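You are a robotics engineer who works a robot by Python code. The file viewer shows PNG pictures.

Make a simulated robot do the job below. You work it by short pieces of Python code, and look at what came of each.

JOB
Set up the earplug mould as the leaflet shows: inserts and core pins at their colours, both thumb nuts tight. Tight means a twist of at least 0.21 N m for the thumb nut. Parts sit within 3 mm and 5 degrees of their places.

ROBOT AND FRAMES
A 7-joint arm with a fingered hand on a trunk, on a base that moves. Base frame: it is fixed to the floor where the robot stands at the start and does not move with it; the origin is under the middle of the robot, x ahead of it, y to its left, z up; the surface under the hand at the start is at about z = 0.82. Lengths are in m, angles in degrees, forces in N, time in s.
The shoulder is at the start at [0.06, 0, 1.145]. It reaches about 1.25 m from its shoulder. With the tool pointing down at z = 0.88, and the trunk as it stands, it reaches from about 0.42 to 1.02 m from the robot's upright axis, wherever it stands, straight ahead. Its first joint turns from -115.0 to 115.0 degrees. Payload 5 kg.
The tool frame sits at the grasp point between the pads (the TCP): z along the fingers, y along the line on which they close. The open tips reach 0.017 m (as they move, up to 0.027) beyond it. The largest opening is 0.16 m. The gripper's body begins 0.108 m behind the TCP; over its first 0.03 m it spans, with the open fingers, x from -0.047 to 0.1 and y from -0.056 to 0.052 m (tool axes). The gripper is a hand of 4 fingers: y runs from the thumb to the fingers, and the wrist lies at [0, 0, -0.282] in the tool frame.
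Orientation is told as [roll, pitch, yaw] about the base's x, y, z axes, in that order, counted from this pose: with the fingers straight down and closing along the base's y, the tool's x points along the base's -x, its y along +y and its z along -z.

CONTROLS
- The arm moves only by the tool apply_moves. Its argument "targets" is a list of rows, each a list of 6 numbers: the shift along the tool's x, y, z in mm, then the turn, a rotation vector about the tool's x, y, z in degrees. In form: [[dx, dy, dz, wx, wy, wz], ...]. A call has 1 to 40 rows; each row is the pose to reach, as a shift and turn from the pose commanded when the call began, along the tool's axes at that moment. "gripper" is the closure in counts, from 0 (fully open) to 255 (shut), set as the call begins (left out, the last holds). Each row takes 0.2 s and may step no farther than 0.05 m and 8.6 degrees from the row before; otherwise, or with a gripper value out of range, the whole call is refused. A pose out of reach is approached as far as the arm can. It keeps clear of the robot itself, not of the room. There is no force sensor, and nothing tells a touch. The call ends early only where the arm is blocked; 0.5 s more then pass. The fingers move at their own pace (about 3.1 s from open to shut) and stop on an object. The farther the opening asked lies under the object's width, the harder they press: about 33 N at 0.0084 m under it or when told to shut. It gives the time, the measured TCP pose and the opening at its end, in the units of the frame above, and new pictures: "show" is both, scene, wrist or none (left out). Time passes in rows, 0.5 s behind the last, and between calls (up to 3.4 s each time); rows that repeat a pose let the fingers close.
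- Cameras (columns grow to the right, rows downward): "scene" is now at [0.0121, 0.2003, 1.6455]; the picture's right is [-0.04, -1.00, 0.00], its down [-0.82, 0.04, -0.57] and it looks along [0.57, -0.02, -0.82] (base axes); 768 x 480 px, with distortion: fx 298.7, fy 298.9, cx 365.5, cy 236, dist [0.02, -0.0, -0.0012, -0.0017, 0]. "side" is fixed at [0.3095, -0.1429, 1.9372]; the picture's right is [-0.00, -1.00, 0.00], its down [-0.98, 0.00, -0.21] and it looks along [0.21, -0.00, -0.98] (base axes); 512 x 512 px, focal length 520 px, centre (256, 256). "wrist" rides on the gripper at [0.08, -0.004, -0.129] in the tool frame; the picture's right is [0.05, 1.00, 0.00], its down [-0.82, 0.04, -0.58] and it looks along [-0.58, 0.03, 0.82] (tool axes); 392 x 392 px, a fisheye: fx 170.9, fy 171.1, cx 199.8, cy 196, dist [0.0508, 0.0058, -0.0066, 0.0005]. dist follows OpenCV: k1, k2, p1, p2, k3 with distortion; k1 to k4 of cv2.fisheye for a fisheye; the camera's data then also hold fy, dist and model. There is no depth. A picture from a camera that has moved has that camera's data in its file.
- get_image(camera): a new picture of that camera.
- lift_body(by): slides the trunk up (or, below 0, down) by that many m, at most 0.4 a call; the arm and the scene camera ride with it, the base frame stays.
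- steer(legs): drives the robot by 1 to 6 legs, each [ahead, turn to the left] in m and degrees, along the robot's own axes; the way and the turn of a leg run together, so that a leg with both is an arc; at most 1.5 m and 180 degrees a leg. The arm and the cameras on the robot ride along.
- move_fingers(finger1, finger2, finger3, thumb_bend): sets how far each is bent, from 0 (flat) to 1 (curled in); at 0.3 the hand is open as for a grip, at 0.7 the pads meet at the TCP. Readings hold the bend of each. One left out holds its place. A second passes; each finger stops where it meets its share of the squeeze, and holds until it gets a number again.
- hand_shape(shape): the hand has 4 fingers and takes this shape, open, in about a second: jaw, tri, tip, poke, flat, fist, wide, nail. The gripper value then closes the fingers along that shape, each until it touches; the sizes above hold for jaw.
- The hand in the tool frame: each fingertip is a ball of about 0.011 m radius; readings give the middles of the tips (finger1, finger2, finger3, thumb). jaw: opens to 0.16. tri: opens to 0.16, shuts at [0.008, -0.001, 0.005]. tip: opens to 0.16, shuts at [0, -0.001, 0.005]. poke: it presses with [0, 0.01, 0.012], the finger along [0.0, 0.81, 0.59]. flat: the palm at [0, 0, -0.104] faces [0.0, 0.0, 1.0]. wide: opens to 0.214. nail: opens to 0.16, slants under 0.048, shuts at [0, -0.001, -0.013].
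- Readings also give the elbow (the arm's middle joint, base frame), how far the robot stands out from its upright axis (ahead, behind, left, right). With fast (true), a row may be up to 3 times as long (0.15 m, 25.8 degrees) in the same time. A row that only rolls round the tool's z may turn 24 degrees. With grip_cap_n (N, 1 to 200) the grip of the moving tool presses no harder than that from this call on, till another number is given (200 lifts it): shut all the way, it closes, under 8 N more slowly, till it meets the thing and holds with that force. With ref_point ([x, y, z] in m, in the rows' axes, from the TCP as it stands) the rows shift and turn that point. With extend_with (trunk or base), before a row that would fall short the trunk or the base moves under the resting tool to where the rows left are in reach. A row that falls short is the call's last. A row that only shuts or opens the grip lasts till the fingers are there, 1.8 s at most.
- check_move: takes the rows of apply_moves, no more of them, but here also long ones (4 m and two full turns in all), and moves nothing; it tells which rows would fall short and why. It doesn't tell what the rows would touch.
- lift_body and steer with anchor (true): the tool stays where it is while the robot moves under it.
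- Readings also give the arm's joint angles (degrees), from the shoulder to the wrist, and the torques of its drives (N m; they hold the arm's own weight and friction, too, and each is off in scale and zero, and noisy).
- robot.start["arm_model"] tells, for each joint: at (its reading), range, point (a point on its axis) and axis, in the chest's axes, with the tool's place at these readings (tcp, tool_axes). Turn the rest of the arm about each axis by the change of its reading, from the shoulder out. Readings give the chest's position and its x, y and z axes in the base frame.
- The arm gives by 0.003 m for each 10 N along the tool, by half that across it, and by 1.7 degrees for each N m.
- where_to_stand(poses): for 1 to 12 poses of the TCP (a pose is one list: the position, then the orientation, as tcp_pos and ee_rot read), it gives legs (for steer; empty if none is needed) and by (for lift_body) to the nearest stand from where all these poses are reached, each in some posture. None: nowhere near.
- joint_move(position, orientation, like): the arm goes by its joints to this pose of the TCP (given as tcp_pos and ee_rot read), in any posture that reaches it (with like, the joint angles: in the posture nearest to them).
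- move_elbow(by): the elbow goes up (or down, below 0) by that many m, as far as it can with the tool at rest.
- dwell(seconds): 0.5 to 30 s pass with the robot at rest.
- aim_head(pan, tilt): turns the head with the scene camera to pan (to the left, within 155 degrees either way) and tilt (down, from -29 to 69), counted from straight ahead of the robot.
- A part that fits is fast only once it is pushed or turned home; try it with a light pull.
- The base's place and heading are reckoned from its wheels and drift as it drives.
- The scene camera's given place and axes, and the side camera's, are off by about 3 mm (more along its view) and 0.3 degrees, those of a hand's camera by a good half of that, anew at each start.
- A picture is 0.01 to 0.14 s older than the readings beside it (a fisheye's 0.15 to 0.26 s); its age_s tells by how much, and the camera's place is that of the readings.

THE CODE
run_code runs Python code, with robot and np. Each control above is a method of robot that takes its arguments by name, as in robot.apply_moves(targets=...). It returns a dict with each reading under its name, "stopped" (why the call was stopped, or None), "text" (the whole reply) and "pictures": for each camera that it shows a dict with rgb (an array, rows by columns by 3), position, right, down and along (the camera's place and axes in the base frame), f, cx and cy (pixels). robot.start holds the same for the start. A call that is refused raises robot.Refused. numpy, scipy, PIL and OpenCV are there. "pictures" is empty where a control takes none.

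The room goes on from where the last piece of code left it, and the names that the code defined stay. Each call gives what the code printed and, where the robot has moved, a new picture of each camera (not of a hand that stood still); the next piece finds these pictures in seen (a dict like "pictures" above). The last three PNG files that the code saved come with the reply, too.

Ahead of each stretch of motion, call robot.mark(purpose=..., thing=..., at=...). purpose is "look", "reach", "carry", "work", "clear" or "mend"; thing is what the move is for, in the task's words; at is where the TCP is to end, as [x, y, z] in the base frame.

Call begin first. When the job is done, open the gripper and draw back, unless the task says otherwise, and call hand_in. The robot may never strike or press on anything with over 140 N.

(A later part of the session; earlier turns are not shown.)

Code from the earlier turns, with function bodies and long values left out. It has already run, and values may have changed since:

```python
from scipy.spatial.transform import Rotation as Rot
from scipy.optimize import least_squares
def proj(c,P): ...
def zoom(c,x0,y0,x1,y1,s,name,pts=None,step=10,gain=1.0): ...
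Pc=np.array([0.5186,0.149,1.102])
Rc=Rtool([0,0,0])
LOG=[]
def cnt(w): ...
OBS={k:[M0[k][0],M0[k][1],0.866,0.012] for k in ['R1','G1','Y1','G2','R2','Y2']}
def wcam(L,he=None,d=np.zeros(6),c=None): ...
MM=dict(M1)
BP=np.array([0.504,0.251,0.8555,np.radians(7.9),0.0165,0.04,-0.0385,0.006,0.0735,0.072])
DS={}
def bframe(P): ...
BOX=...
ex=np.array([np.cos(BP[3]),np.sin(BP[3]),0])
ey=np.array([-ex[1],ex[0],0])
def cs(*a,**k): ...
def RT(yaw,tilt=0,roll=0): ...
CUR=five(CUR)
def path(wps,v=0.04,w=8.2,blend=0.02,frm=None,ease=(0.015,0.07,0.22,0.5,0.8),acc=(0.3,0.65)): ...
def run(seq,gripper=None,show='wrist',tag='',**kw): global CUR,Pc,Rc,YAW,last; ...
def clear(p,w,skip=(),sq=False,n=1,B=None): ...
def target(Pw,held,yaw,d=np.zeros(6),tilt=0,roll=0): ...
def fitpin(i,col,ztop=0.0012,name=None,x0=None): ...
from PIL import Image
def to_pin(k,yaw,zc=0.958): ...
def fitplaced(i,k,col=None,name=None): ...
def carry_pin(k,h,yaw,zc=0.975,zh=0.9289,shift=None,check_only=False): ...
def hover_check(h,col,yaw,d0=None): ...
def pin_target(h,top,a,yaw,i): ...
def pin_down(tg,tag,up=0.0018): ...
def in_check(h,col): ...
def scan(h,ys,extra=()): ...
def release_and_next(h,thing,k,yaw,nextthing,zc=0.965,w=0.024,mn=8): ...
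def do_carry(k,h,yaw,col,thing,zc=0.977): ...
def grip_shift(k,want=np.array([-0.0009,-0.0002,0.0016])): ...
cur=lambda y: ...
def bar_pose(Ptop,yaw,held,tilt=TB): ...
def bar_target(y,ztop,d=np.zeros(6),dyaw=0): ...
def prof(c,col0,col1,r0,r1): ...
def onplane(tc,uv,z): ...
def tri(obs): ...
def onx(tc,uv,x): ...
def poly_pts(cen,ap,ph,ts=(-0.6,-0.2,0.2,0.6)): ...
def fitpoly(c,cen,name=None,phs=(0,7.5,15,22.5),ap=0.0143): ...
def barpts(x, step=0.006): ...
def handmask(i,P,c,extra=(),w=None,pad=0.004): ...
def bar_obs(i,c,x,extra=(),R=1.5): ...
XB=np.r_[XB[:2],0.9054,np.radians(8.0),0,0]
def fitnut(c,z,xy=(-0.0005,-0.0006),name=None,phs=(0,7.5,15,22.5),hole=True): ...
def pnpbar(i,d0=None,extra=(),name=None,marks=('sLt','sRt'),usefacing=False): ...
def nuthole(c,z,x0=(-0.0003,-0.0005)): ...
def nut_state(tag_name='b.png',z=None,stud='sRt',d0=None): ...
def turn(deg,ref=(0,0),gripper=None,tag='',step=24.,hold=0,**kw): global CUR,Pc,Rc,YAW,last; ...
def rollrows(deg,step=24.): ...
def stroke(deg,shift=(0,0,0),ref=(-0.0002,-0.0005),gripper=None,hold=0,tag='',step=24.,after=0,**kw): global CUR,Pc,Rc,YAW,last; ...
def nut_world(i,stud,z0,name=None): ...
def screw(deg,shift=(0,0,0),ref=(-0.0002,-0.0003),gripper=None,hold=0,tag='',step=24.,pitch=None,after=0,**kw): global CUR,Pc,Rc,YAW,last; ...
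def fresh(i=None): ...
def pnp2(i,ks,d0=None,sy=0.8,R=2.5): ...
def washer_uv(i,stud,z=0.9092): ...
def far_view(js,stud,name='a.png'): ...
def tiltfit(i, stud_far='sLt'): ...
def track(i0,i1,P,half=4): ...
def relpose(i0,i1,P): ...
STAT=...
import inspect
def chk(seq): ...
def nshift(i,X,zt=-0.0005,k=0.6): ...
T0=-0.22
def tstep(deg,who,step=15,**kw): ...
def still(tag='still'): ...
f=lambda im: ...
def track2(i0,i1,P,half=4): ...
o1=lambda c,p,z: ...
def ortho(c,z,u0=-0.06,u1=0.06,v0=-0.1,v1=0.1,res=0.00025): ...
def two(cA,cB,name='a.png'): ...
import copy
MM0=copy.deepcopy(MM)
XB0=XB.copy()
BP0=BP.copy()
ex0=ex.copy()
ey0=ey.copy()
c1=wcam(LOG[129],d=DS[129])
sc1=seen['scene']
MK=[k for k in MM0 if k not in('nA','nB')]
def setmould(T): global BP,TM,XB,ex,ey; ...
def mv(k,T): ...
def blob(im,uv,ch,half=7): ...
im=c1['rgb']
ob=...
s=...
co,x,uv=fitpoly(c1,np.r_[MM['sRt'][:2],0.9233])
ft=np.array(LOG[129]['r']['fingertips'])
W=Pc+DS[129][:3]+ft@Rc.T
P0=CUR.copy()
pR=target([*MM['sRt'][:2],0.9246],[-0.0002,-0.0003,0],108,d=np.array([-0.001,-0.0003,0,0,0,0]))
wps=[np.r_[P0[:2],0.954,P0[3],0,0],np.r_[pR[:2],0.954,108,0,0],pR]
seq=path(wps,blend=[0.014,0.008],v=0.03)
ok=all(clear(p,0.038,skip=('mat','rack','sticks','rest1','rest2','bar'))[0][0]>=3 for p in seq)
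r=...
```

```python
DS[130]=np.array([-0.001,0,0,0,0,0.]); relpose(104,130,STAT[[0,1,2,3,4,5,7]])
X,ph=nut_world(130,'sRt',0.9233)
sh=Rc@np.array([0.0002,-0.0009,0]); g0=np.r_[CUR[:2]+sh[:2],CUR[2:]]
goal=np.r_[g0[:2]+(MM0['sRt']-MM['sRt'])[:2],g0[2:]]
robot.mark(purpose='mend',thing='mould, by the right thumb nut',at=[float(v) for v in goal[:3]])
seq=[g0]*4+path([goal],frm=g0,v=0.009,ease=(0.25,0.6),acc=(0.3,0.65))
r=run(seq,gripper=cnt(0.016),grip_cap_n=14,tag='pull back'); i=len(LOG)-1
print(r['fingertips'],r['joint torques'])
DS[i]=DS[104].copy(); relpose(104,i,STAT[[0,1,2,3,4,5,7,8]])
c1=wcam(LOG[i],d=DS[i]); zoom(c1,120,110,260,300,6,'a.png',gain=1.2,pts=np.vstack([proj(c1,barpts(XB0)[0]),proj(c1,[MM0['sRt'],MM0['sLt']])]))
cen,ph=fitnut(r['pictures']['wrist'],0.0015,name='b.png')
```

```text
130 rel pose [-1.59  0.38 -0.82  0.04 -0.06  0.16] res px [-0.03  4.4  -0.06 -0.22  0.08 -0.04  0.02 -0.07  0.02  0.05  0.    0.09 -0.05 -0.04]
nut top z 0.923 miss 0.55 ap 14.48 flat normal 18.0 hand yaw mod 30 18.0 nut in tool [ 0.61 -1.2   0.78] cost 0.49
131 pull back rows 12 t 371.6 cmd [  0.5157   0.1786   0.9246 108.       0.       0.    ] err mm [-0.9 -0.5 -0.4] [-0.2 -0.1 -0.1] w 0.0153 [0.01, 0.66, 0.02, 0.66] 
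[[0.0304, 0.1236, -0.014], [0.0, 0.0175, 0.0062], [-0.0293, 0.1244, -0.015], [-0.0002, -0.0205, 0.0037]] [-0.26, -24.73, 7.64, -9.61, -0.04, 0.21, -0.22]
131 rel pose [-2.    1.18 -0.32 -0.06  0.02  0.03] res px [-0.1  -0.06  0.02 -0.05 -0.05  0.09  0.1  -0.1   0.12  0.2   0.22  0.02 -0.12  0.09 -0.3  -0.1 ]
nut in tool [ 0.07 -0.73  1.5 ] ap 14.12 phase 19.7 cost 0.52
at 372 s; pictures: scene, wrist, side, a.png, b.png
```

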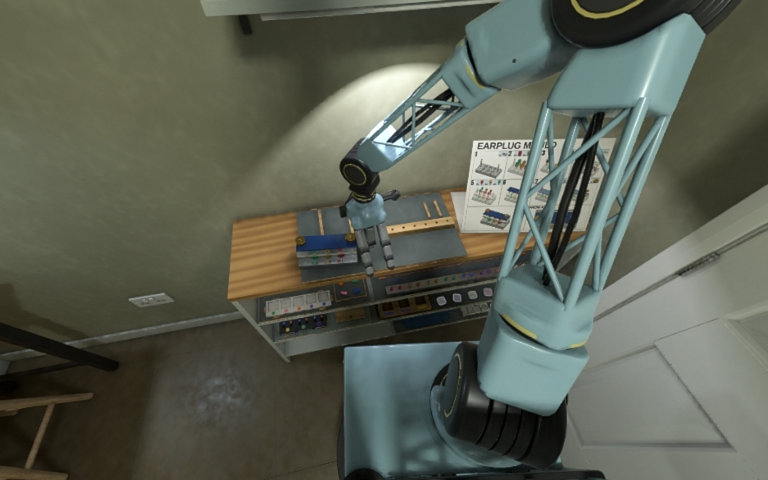

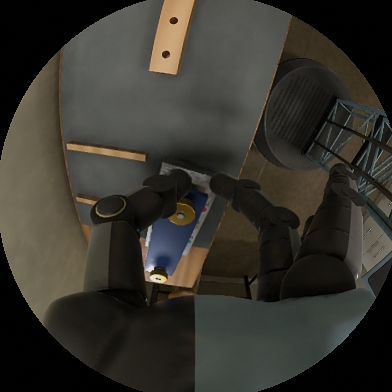

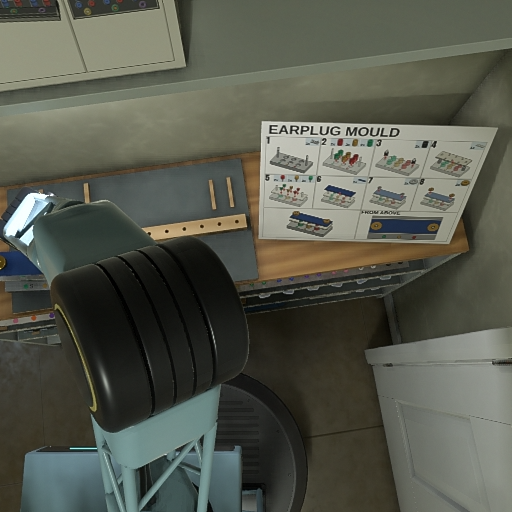

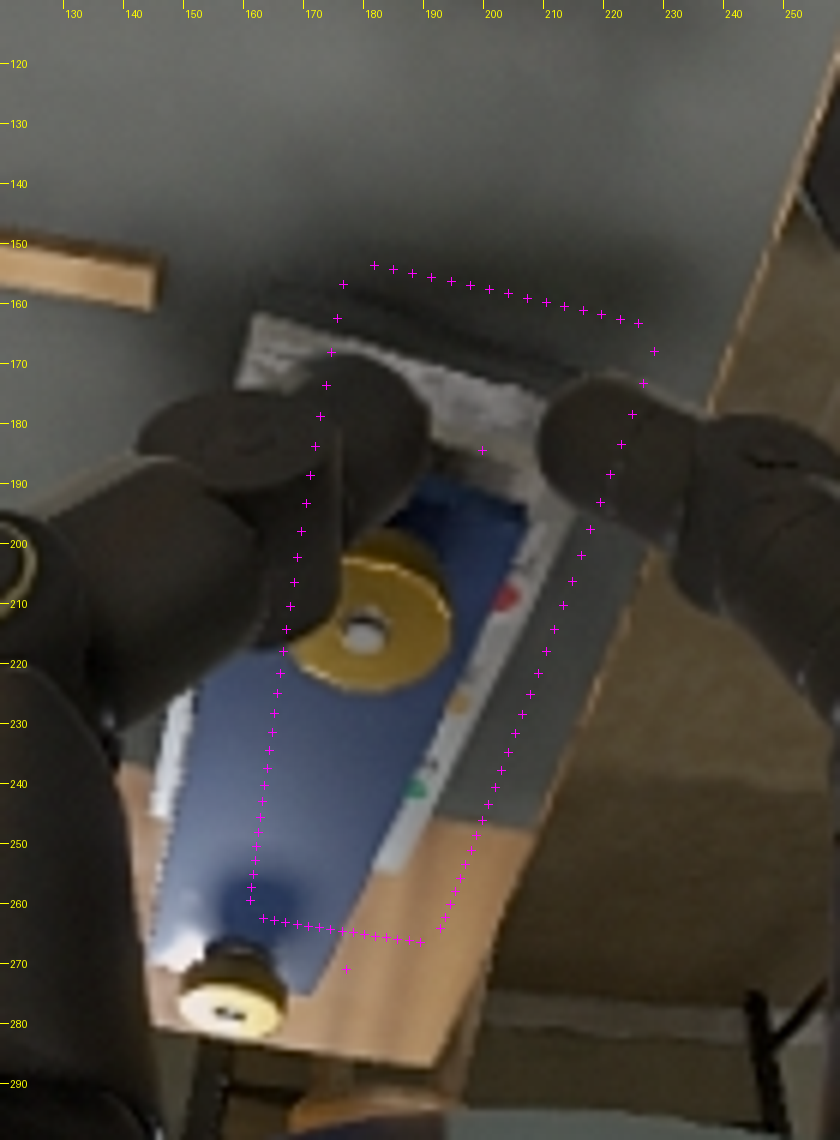

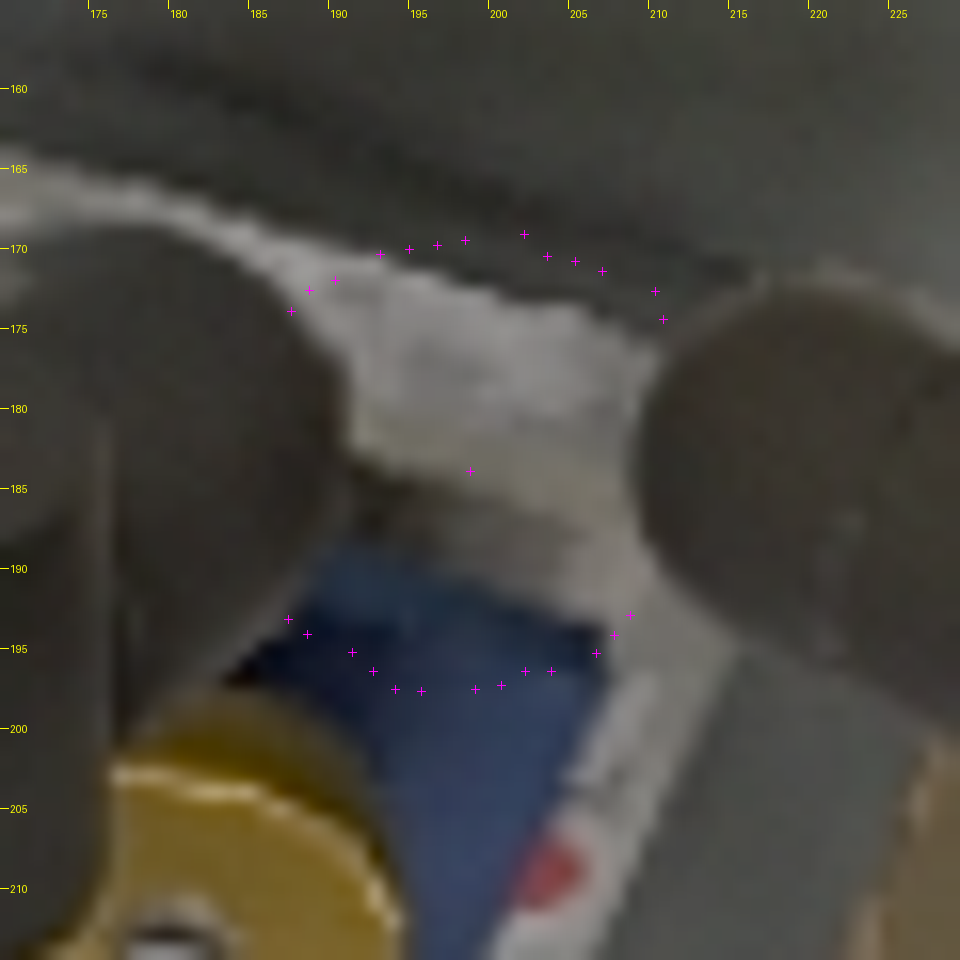

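```python
c1=wcam(LOG[131],d=DS[131]); im=c1['rgb']
ob={'dR':np.array([203.8,209.0]),'dY':np.array([196.0,226.6]),'dG':np.array([189.0,240.8]),'sRt':np.array([180.3,215.3]),'sLt':np.array([157.7,279.3])}
def fitT(c,ob,T0):
    s=least_squares(lambda T:np.concatenate([proj(c,[mv(k,T)])[0]-ob[k] for k in ob]),T0,x_scale=[1e-3,1e-3,1e-2]); print('T',s.x.round(4),'deg',np.degrees(s.x[2]).round(2),'res',s.fun.round(2),'shift',np.linalg.norm(s.x[:2]).round(4),'u,v',(s.x[:2]@ex0[:2]).round(4),(s.x[:2]@ey0[:2]).round(4)); return s.x
T=fitT(c1,ob,TM); setmould(T); print(MM['sRt'],MM['sLt'])
zoom(c1,130,150,240,295,9,'a.png',gain=1.4,pts=np.vstack([proj(c1,barpts(XB)[0]),proj(c1,[MM[k] for k in ob])]))
g=robot.get_image(camera='scene'); zoom(g['pictures']['scene'],280,200,400,295,10,'b.png',gain=1.2)
for j in (111,112,117,119,121,122,126,127,131): print(j,LOG[j]['tag'],LOG[j]['r']['bend'],LOG[j]['r']['grip_width'])
print(LOG[131]['r']['text'])
```

```text
T [ 0.0123  0.0409 -0.1025] deg -5.88 res [-0.5  -0.58 -0.75 -0.39 -0.47  0.14  0.57  0.15  0.76  0.68] shift 0.0427 u,v 0.0182 0.0386
[0.5187 0.2187 0.9258] [0.5121 0.3665 0.9258]
111 lift nA [0.26, 0.65, 0.26, 0.63] 0.0254
112 nA over sL [0.27, 0.65, 0.27, 0.63] 0.0252
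117 turn L2 [0.25, 0.65, 0.27, 0.64] 0.0237
119 turn L3 [0.28, 0.65, 0.26, 0.64] 0.0243
121 turn L4a [0.27, 0.65, 0.17, 0.64] 0.0241
122 tighten L [0.27, 0.65, 0.17, 0.64] 0.0241
126 tighten L [0.27, 0.67, 0.17, 0.64] 0.0221
127 tighten L [0.27, 0.67, 0.17, 0.65] 0.0213
131 pull back [0.01, 0.66, 0.02, 0.66] 0.0153
time_s: 371.6
tcp_pos: [0.5148, 0.1781, 0.9242]
ee_rot: [0.0, 0.2, 107.9]
grip_width: 0.0153
shape: tip
bend: [0.01, 0.66, 0.02, 0.66]
fingertips: [[0.0304, 0.1236, -0.014], [0.0, 0.0175, 0.0062], [-0.0293, 0.1244, -0.015], [-0.0002, -0.0205, 0.0037]]
joint angles: [20.1, 31.3, 49.1, 128.9, -41.2, 36.7, -138.4]
joint torques: [-0.26, -24.73, 7.64, -9.61, -0.04, 0.21, -0.22]
elbow: [0.3375, -0.0673, 1.5551]
joints allow a turn about the tool's z of: [360.0, -60.0]
trunk travel left (down, up): [-0.5, 0.49]
robot x, y, heading: [-0.0016, -0.0016, -0.0]
stands out: [0.593, 0.31, 0.35, 0.35]
chest position: [-0.0006, 0.0006, 1.1439]
chest axes: [[1.0, 0.0001, -0.0001], [-0.0001, 1.0, 0.0], [0.0001, 0.0, 1.0]]
head pan, tilt: [-2.5, 55.0]
at 372 s; pictures: a.png, b.png
```

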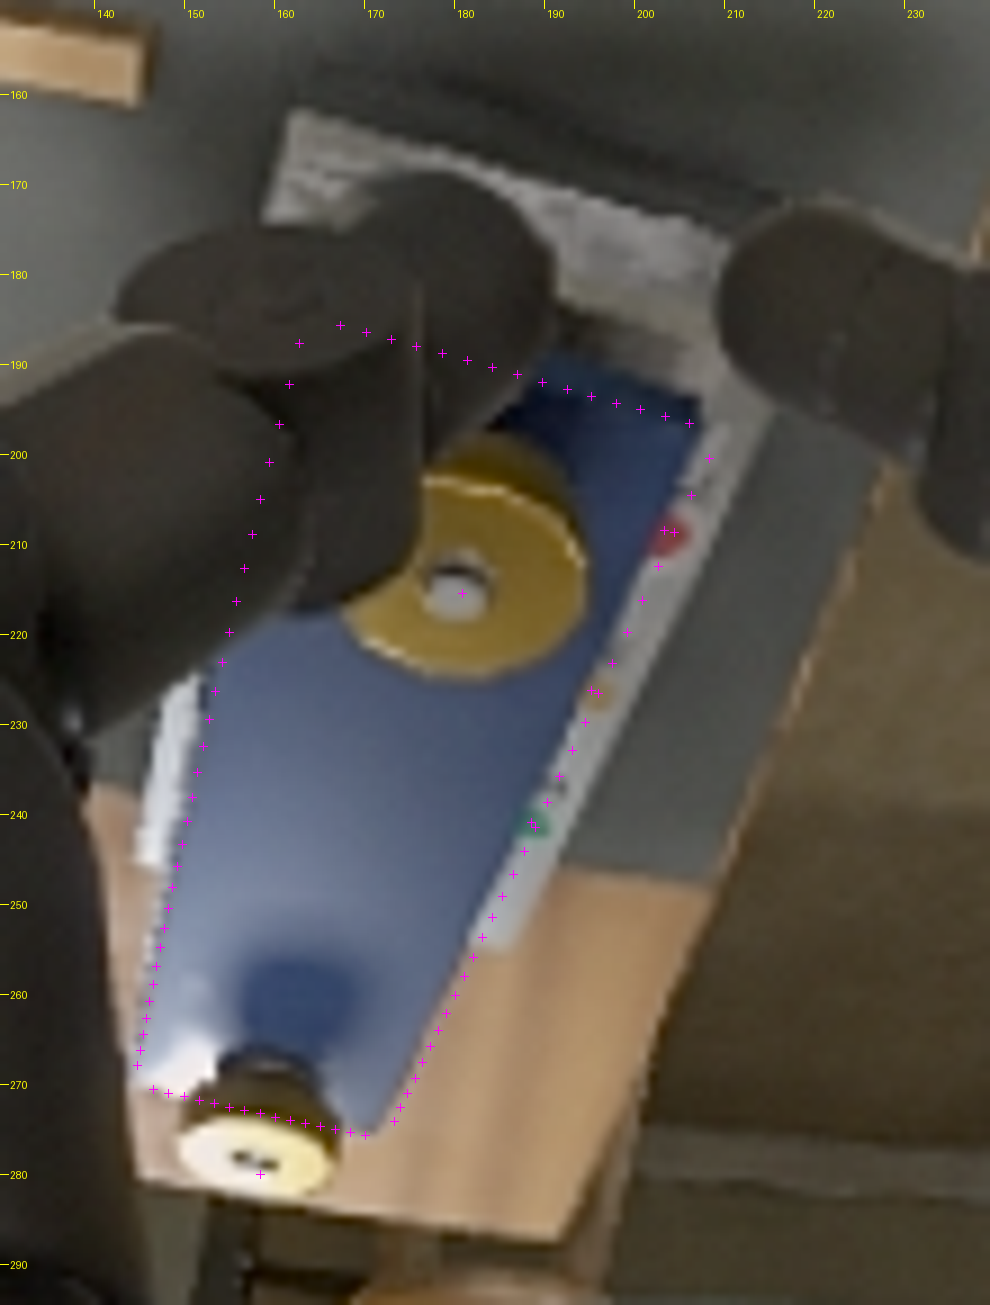

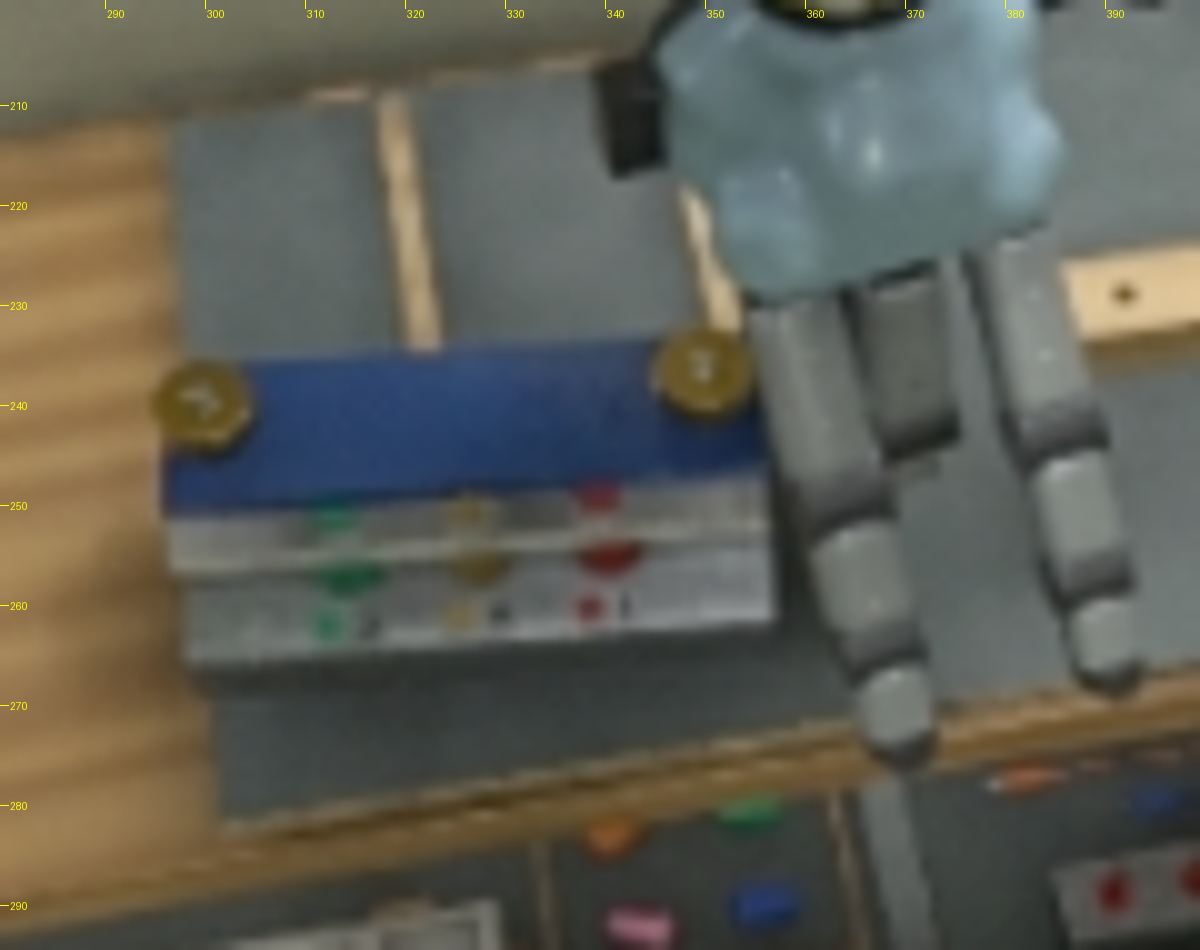

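```python
co,x,uv=fitpoly(c1,np.r_[MM['sRt'][:2],0.9233],ap=0.0145); print('right nut',x.round(2),round(co,2))
yawR=108+((x[3]-108+15)%30-15); print(yawR)
nxy=x[:2]/1e3 if np.linalg.norm(x[:2]/1e3-MM['sRt'][:2])<0.002 else MM['sRt'][:2]
pR=target([*nxy,0.9254],[-0.0002,-0.0003,0],yawR,d=np.array([-0.0015,0.0002,0,0,0,0]))
P0=CUR.copy(); Rr=RT(yawR,0,0)
mid=np.r_[pR[:3]+Rr[:,0]*0.026,yawR,0,0]; mid[2]=0.930
seq=[np.r_[P0[:2],0.927,P0[3],0,0]]+path([mid,np.r_[pR[:2],0.929,yawR,0,0],pR],frm=np.r_[P0[:2],0.927,P0[3],0,0],blend=[0.008,0.004],v=0.014,ease=(0.1,0.35,0.7))
SK=('mat','rack','sticks','rest1','rest2')
for p in seq: print(p.round(4),cs(p,0.038,skip=SK,n=2))
```

```text
right nut [519.62 219.41  14.74  16.57] 0.33
106.57319224846349
[  0.5157   0.1786   0.927  108.       0.       0.    ] 11bar/13nB
[  0.5179   0.1813   0.9275 107.7533   0.       0.    ] 10bar/13nB
[  0.5226   0.1871   0.9286 107.2187   0.       0.    ] 10bar/13nB
[  0.5267   0.1975   0.9297 106.6179   0.       0.    ] 10nB/11bar
[  0.5239   0.2087   0.9294 106.5732   0.       0.    ] 4nB/7bar
[  0.5216   0.2165   0.929  106.5732   0.       0.    ] 2nB/6bar
[  0.5209   0.2189   0.9266 106.5732   0.       0.    ] 2nB/4bar
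[  0.5209   0.2189   0.9254 106.5732   0.       0.    ] 2nB/3bar
at 372 s; pictures: none, as the robot has not moved
```

```python
robot.mark(purpose='mend',thing='right thumb nut',at=[float(v) for v in pR[:3]])
r=run(seq,gripper=cnt(0.042),tag='at nB again'); i=len(LOG)-1
print(r['fingertips'],r['joint torques'])
DS[i]=np.array([-0.0015,0,0,0,0,0.]); relpose(104,i,STAT[[1,2,3,4,5,7]])
X,ph=nut_world(i,'sRt',0.9233,'a.png'); iR0=i
cen,ph=fitnut(r['pictures']['wrist'],Pc[2]+DS[i][2]-0.9233)
```

```text
132 at nB again rows 8 t 373.5 cmd [  0.5209   0.2189   0.9254 106.5732   0.       0.    ] err mm [ 0.9 -0.7  0. ] [0. 0. 0.] w 0.0415 [0.01, 0.6, 0.02, 0.6] 
[[0.0304, 0.124, -0.0149], [0.0001, 0.0307, 0.0069], [-0.0293, 0.1244, -0.015], [-0.0001, -0.0342, 0.0036]] [0.08, -26.19, 8.27, -10.65, 0.08, 0.14, -0.28]
132 rel pose [-1.73  0.09 -0.47 -0.14  0.23  0.16] res px [-0.12 -0.16  0.04  0.09  0.02 -0.01  0.04  0.12  0.11 -0.06 -0.18  0.01]
nut top z 0.9241 miss 0.8 ap 14.47 flat normal 15.7 hand yaw mod 30 16.6 nut in tool [ 0.17 -0.3   0.83] cost 0.42
nut in tool [-0.37 -0.58  1.63] ap 14.53 phase 1.7 cost 0.25
at 374 s; pictures: scene, wrist, side, a.png
```

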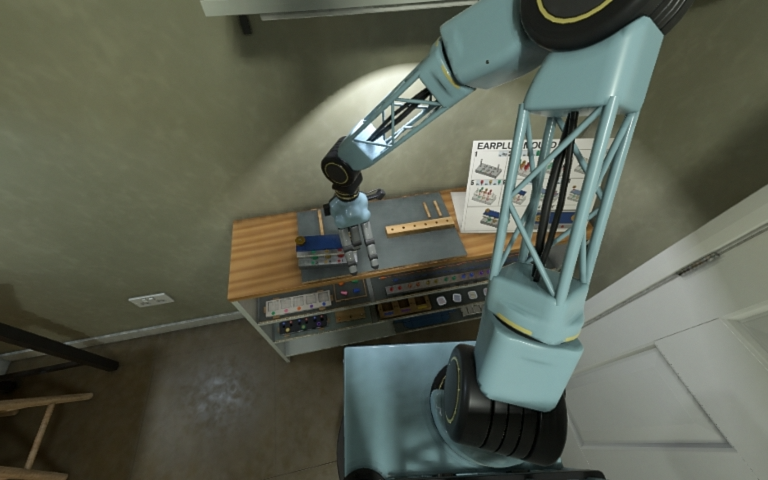

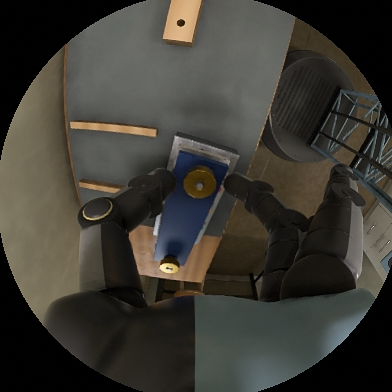

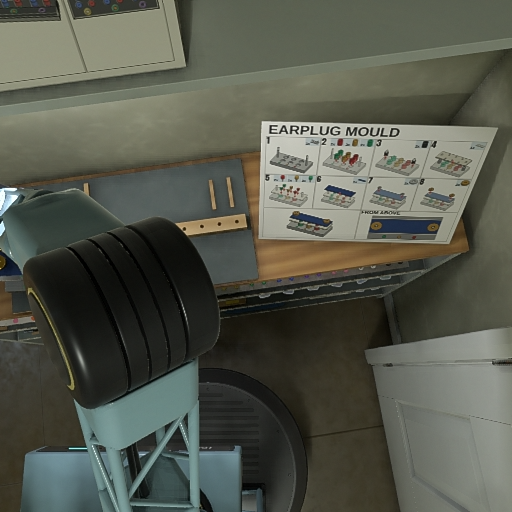

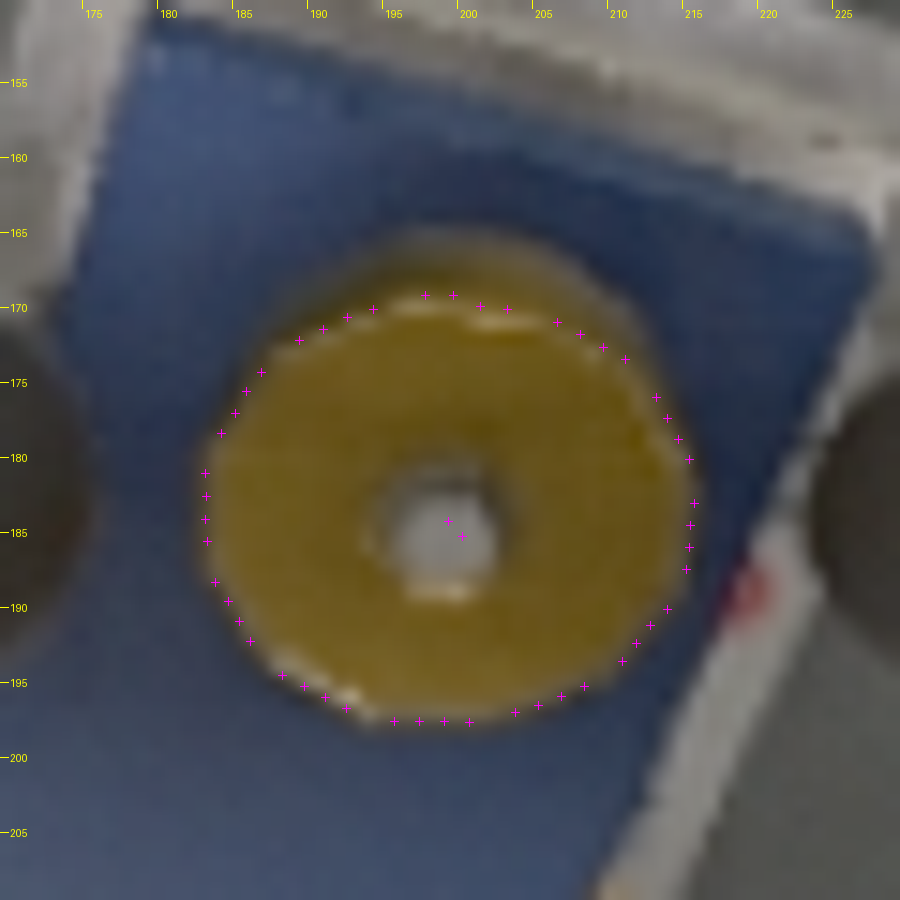

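```python
robot.mark(purpose='work',thing='right thumb nut',at=[float(v) for v in CUR[:3]])
r=tstep(135,'R',step=24,gripper=cnt(0.012),hold=5,grip_cap_n=20); i=len(LOG)-1
cen,ph=fitnut(r['pictures']['wrist'],0.0015,name='a.png')
```

```text
133 tighten R rows 12 t 377.6 cmd [  0.5211   0.2196   0.9249 -28.4268   0.       0.    ] err mm [ 1.   0.3 -0.5] [0.2 0.1 0.3] w 0.0215 [0.27, 0.65, 0.27, 0.64] tq [0.09, -28.72, 3.96, -11.39, 0.18, -0.16, -0.15] 
   total 1420 twist 0.07 yaw lag 0.3 [[0.0291, 0.0949, 0.0051], [0.0004, 0.0212, 0.0061], [-0.0299, 0.0947, 0.0042], [-0.0001, -0.0228, 0.0043]]
nut in tool [-0.4   0.06  1.5 ] ap 14.58 phase 24.0 cost 0.23
at 378 s; pictures: scene, wrist, side, a.png
```

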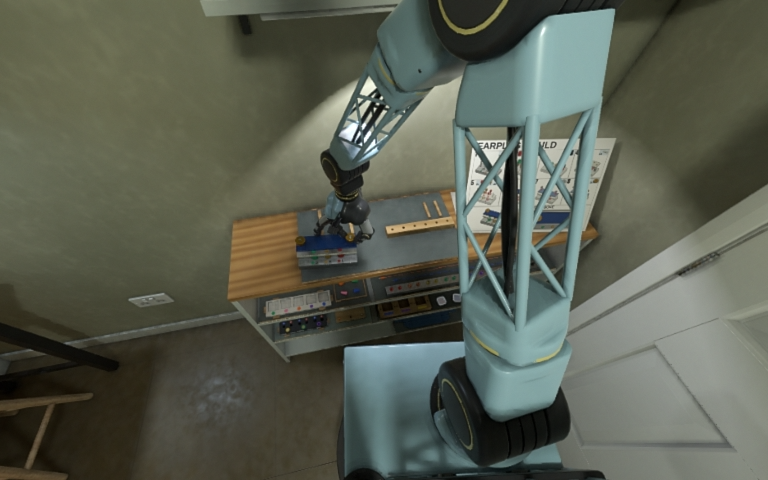

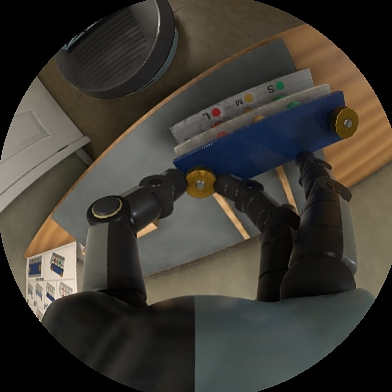

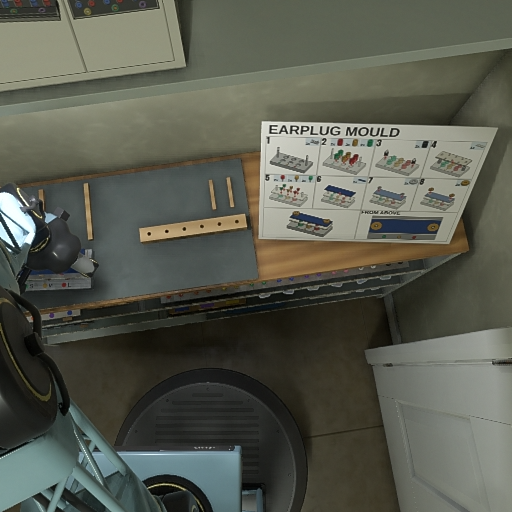

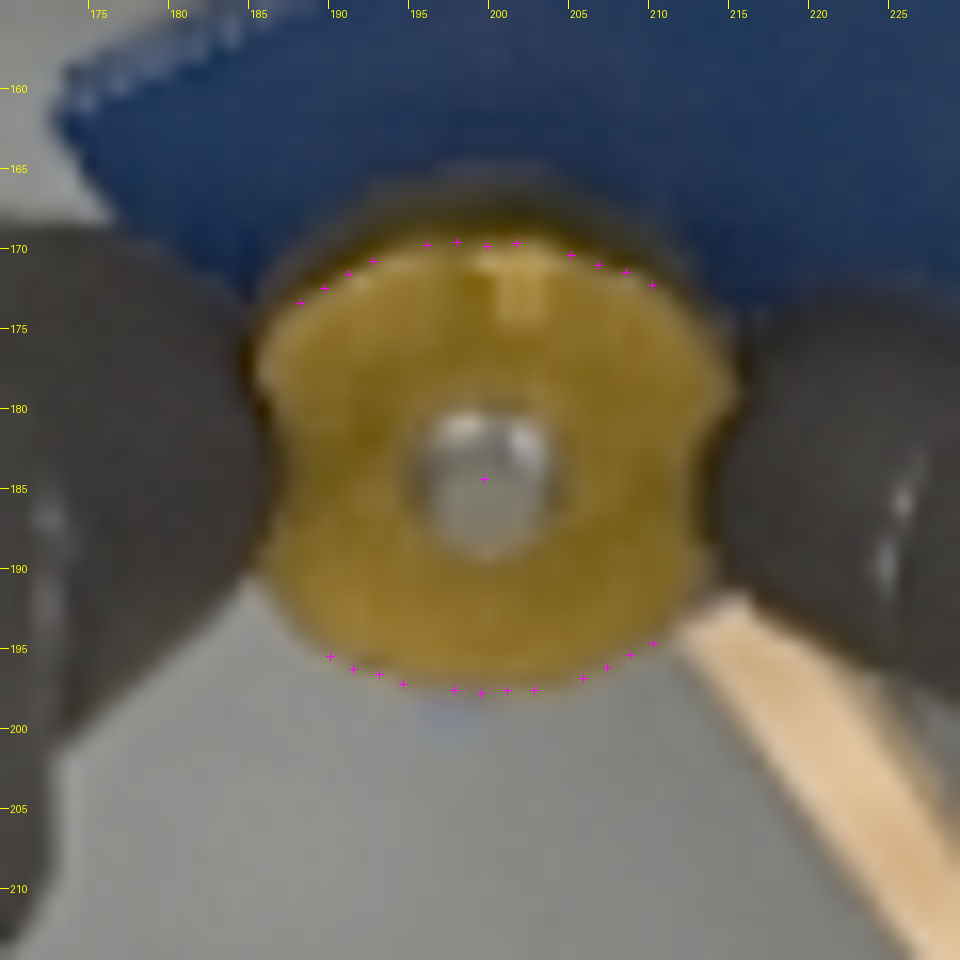

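```python
def scn():
    im=robot.get_image(camera='scene')['pictures']['scene']['rgb'].astype(float); sub=im[225:256,285:316]; w=np.clip(sub[...,0]+sub[...,1]-2.6*sub[...,2],0,None)*(sub[...,0]<150)
    return im
def tilepics(ims,box,s,name):
    x0,y0,x1,y1=box; Image.fromarray(np.hstack([np.array(Image.fromarray(im[y0:y1,x0:x1].astype(np.uint8)).resize(((x1-x0)*s,(y1-y0)*s),Image.BICUBIC)) for im in ims])).save(name)
S=[scn()]; W=[]
for k in range(3):
    r=tstep(30,'R',step=20); S.append(scn()); W.append(r['pictures']['wrist']['rgb']); fitnut(r['pictures']['wrist'],0.0015)
    if r['stopped'] or r['joint torques'][6]-T0>0.2: break
tilepics([S[0],S[-1]],(285,220,375,280),9,'a.png'); tilepics(W,(172,158,228,212),9,'b.png')
```

```text
134 tighten R rows 3 t 378.7 cmd [  0.5213   0.2195   0.9248 -58.4268   0.       0.    ] err mm [ 0.6  0.1 -0.1] [-0.3  0.1  0.4] w 0.0213 [0.27, 0.65, 0.27, 0.64] tq [0.06, -29.46, 2.11, -12.37, 0.35, -0.38, -0.12] 
   total 1450 twist 0.1 yaw lag 0.4 [[0.0291, 0.0949, 0.0051], [0.0004, 0.0212, 0.0061], [-0.0299, 0.0947, 0.0042], [-0.0002, -0.0239, 0.0041]]
nut in tool [-0.03 -0.23  1.5 ] ap 14.56 phase 20.3 cost 0.26
135 tighten R rows 3 t 379.7 cmd [  0.5214   0.2194   0.9247 -88.4268   0.       0.    ] err mm [0.3 0.4 0.4] [0.1 0.1 0.4] w 0.0211 [0.27, 0.65, 0.27, 0.64] tq [0.21, -29.68, 0.84, -12.52, 0.34, -0.38, -0.02] 
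   total 1480 twist 0.2 yaw lag 0.4 [[0.0291, 0.0949, 0.0051], [0.0004, 0.0212, 0.0061], [-0.0299, 0.0947, 0.0042], [-0.0002, -0.0239, 0.0041]]
nut in tool [-0.23 -0.12  1.5 ] ap 14.42 phase 12.2 cost 0.16
136 tighten R rows 3 t 380.7 cmd [   0.5215    0.2192    0.9246 -118.4268    0.        0.    ] err mm [0.5 0.8 0.6] [0.  0.  0.6] w 0.021 [0.27, 0.65, 0.27, 0.64] tq [1.17, -29.12, -0.61, -12.59, 0.35, -0.34, 0.2] 
   total 1510 twist 0.42 yaw lag 0.6 [[0.0291, 0.0949, 0.0051], [-0.0003, 0.0207, 0.007], [-0.0299, 0.0947, 0.0042], [-0.0002, -0.0239, 0.0041]]
nut in tool [ 0.2  -0.23  1.5 ] ap 14.47 phase 9.6 cost 0.14
at 381 s; pictures: scene, wrist, side, a.png, b.png
```

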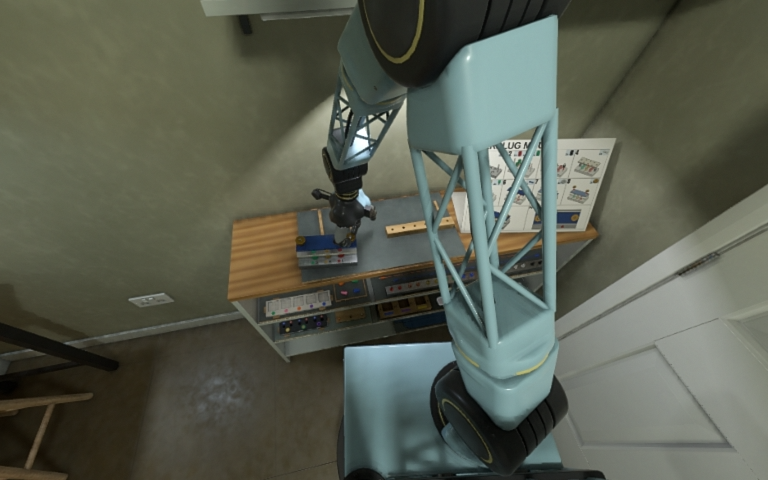

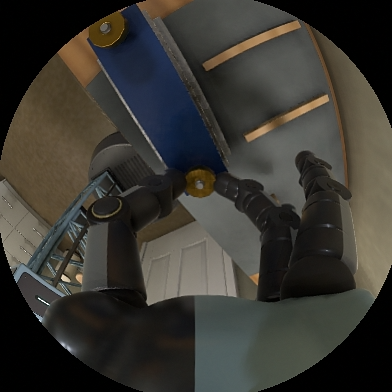

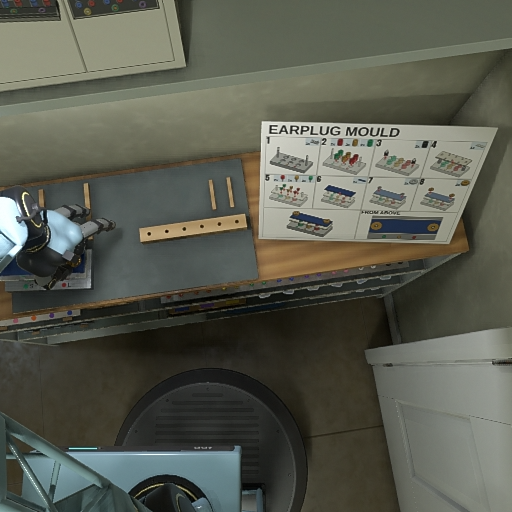

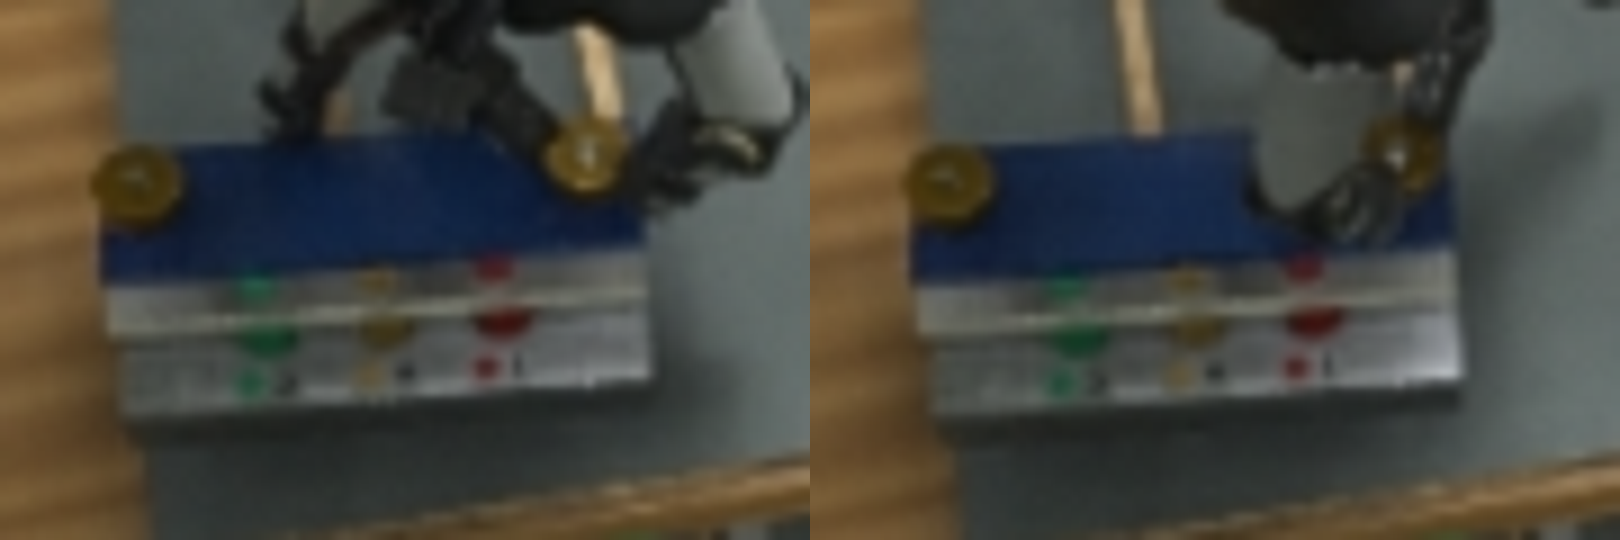

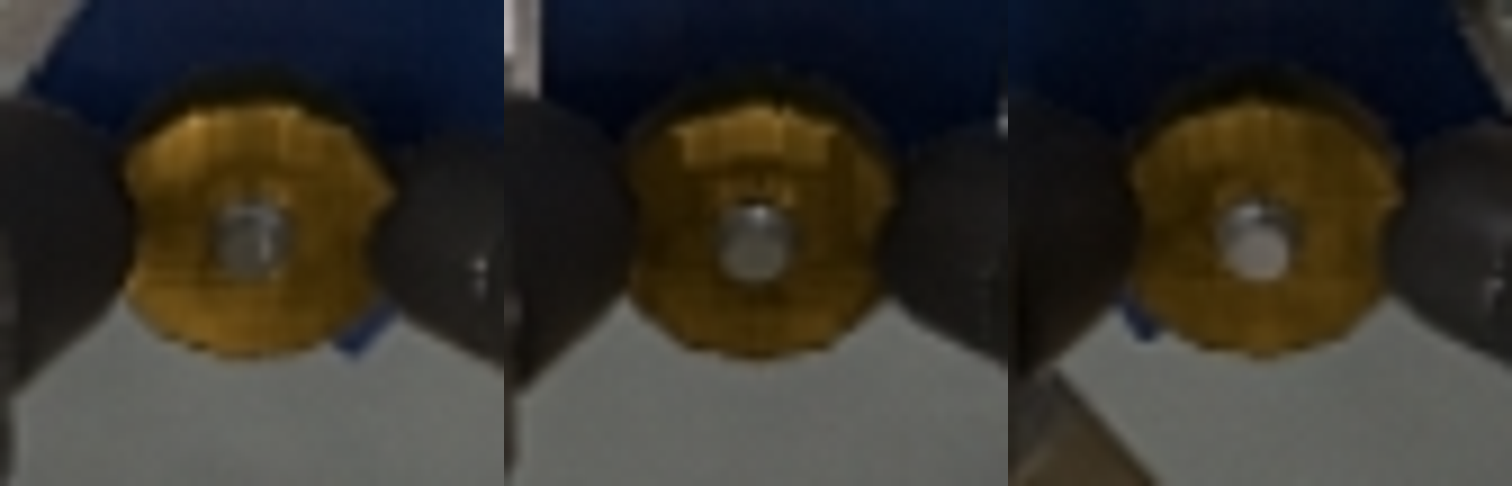

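```python
r=robot.dwell(seconds=0.5); print(r['joint torques'],r['ee_rot'],r['grip_width'],r['fingertips'],'twist',round(r['joint torques'][6]-T0,2))
i=still(); c=LOG[i]['r']['pictures']['wrist']; fitnut(c,0.0015,name='a.png')
idle=[L['r']['joint torques'][6] for L in LOG[60:121] if L['tag']!='still']; print(np.mean(idle),np.std(idle))
```

```text
[0.83, -29.66, 0.0, -12.75, 0.4, -0.31, 0.16] [0.1, 0.0, -117.6] 0.021 [[0.0291, 0.0949, 0.0051], [-0.0003, 0.0207, 0.007], [-0.0299, 0.0947, 0.0042], [-0.0002, -0.0239, 0.0041]] twist 0.38
nut in tool [ 0.36 -0.38  1.5 ] ap 14.46 phase 7.9 cost 0.22
-0.2326666666666667 0.05641709748727675
at 381 s; pictures: scene, wrist, side, a.png
```

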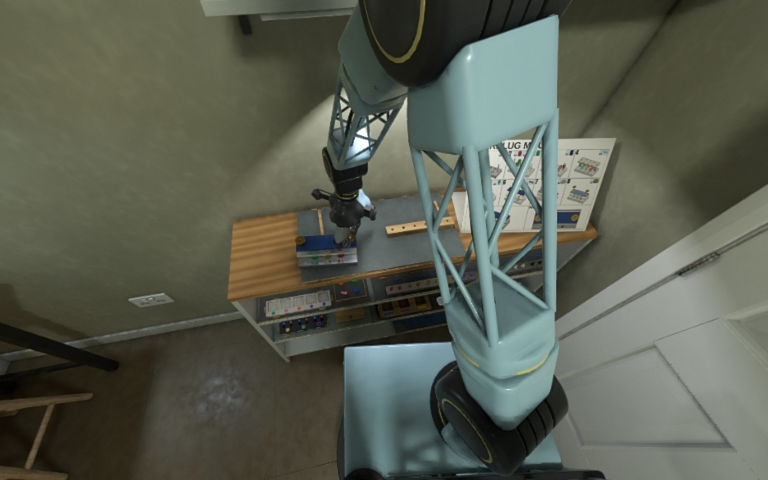

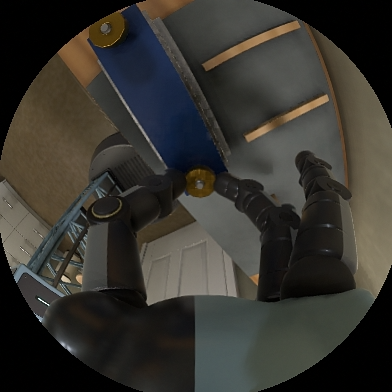

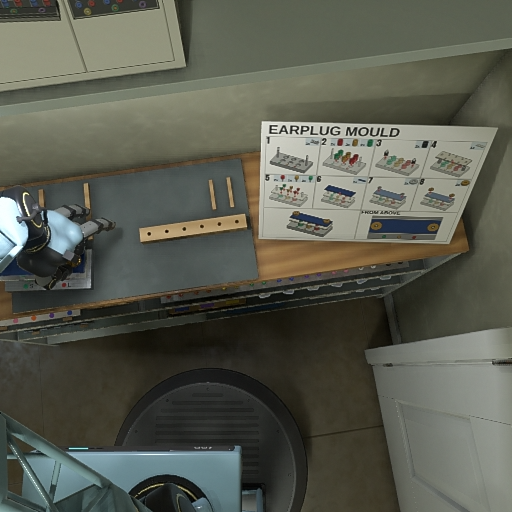

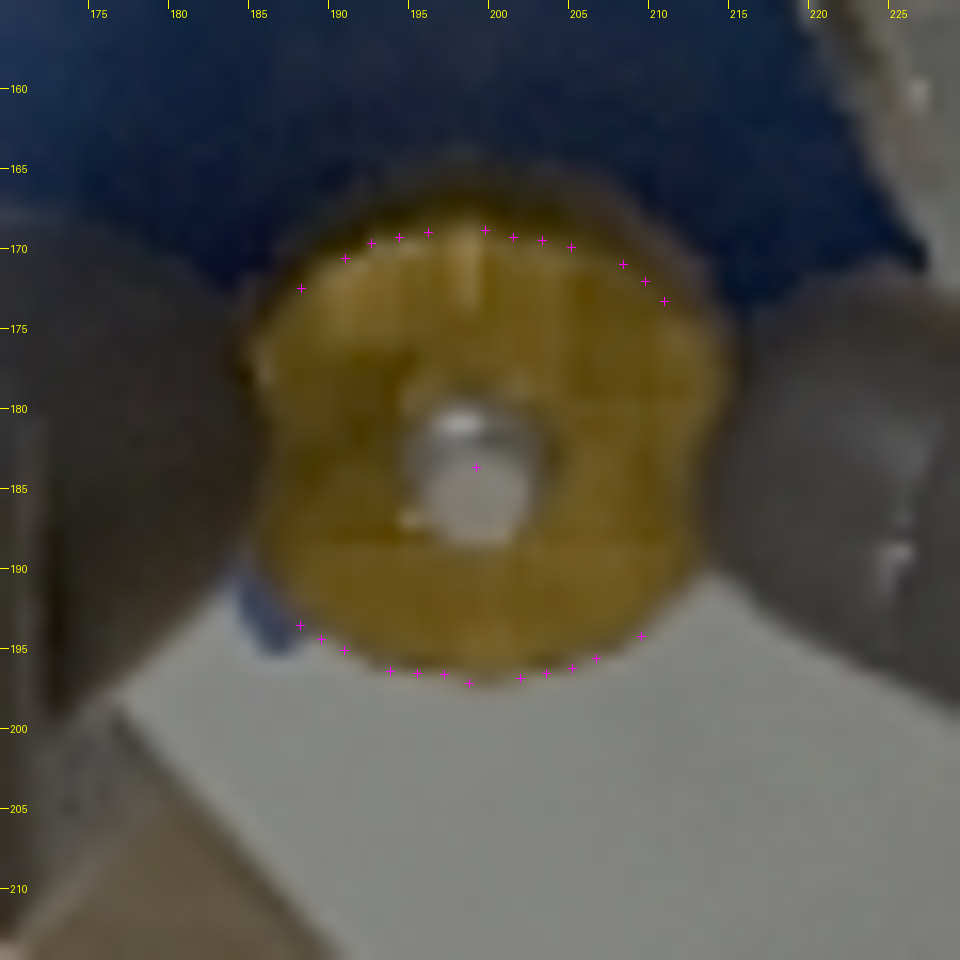

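```python
i=len(LOG)-1; iT=i
L=LOG[i]
# camera pose from the rests' corners (static)
c0=wcam(LOG[104],d=DS[104])
RB=lambda u,v,z:np.r_[BP0[:2]+u*ex0[:2]+v*ey0[:2],z]
def restpts():
    P=[];T=[]
    for v0,v1 in((-0.052,-0.042),(0.042,0.052)):
        for v in(v0,v1):
            for u in np.arange(0.075,0.19,0.01): P.append(RB(u,v,0.8436)); T.append(ex0)
        for u in(0.065,0.195):
            for v in np.linspace(v0+0.002,v1-0.002,3): P.append(RB(u,v,0.8436)); T.append(ey0)
    return np.array(P),np.array(T)
RP,RTn=restpts()
d=np.array([-0.0012,0.0004,0.0005,0,0,np.radians(0.8)]); DS[i]=d; c1=wcam(L,d=d)
co,x,uv=fitpoly(c1,np.r_[MM['sLt'][:2],0.9228],ap=0.0145); print('left nut',x.round(2),round(co,2),MM['sLt']); xL=x
zoom(c1,70,0,345,215,5,'a.png',gain=1.4,pts=np.vstack([proj(c1,RP),uv,proj(c1,barpts(XB)[0])]))
```

```text
left nut [512.47 367.19  14.71   6.94] 0.96 [0.5121 0.3665 0.9258]
at 381 s; pictures: a.png
```

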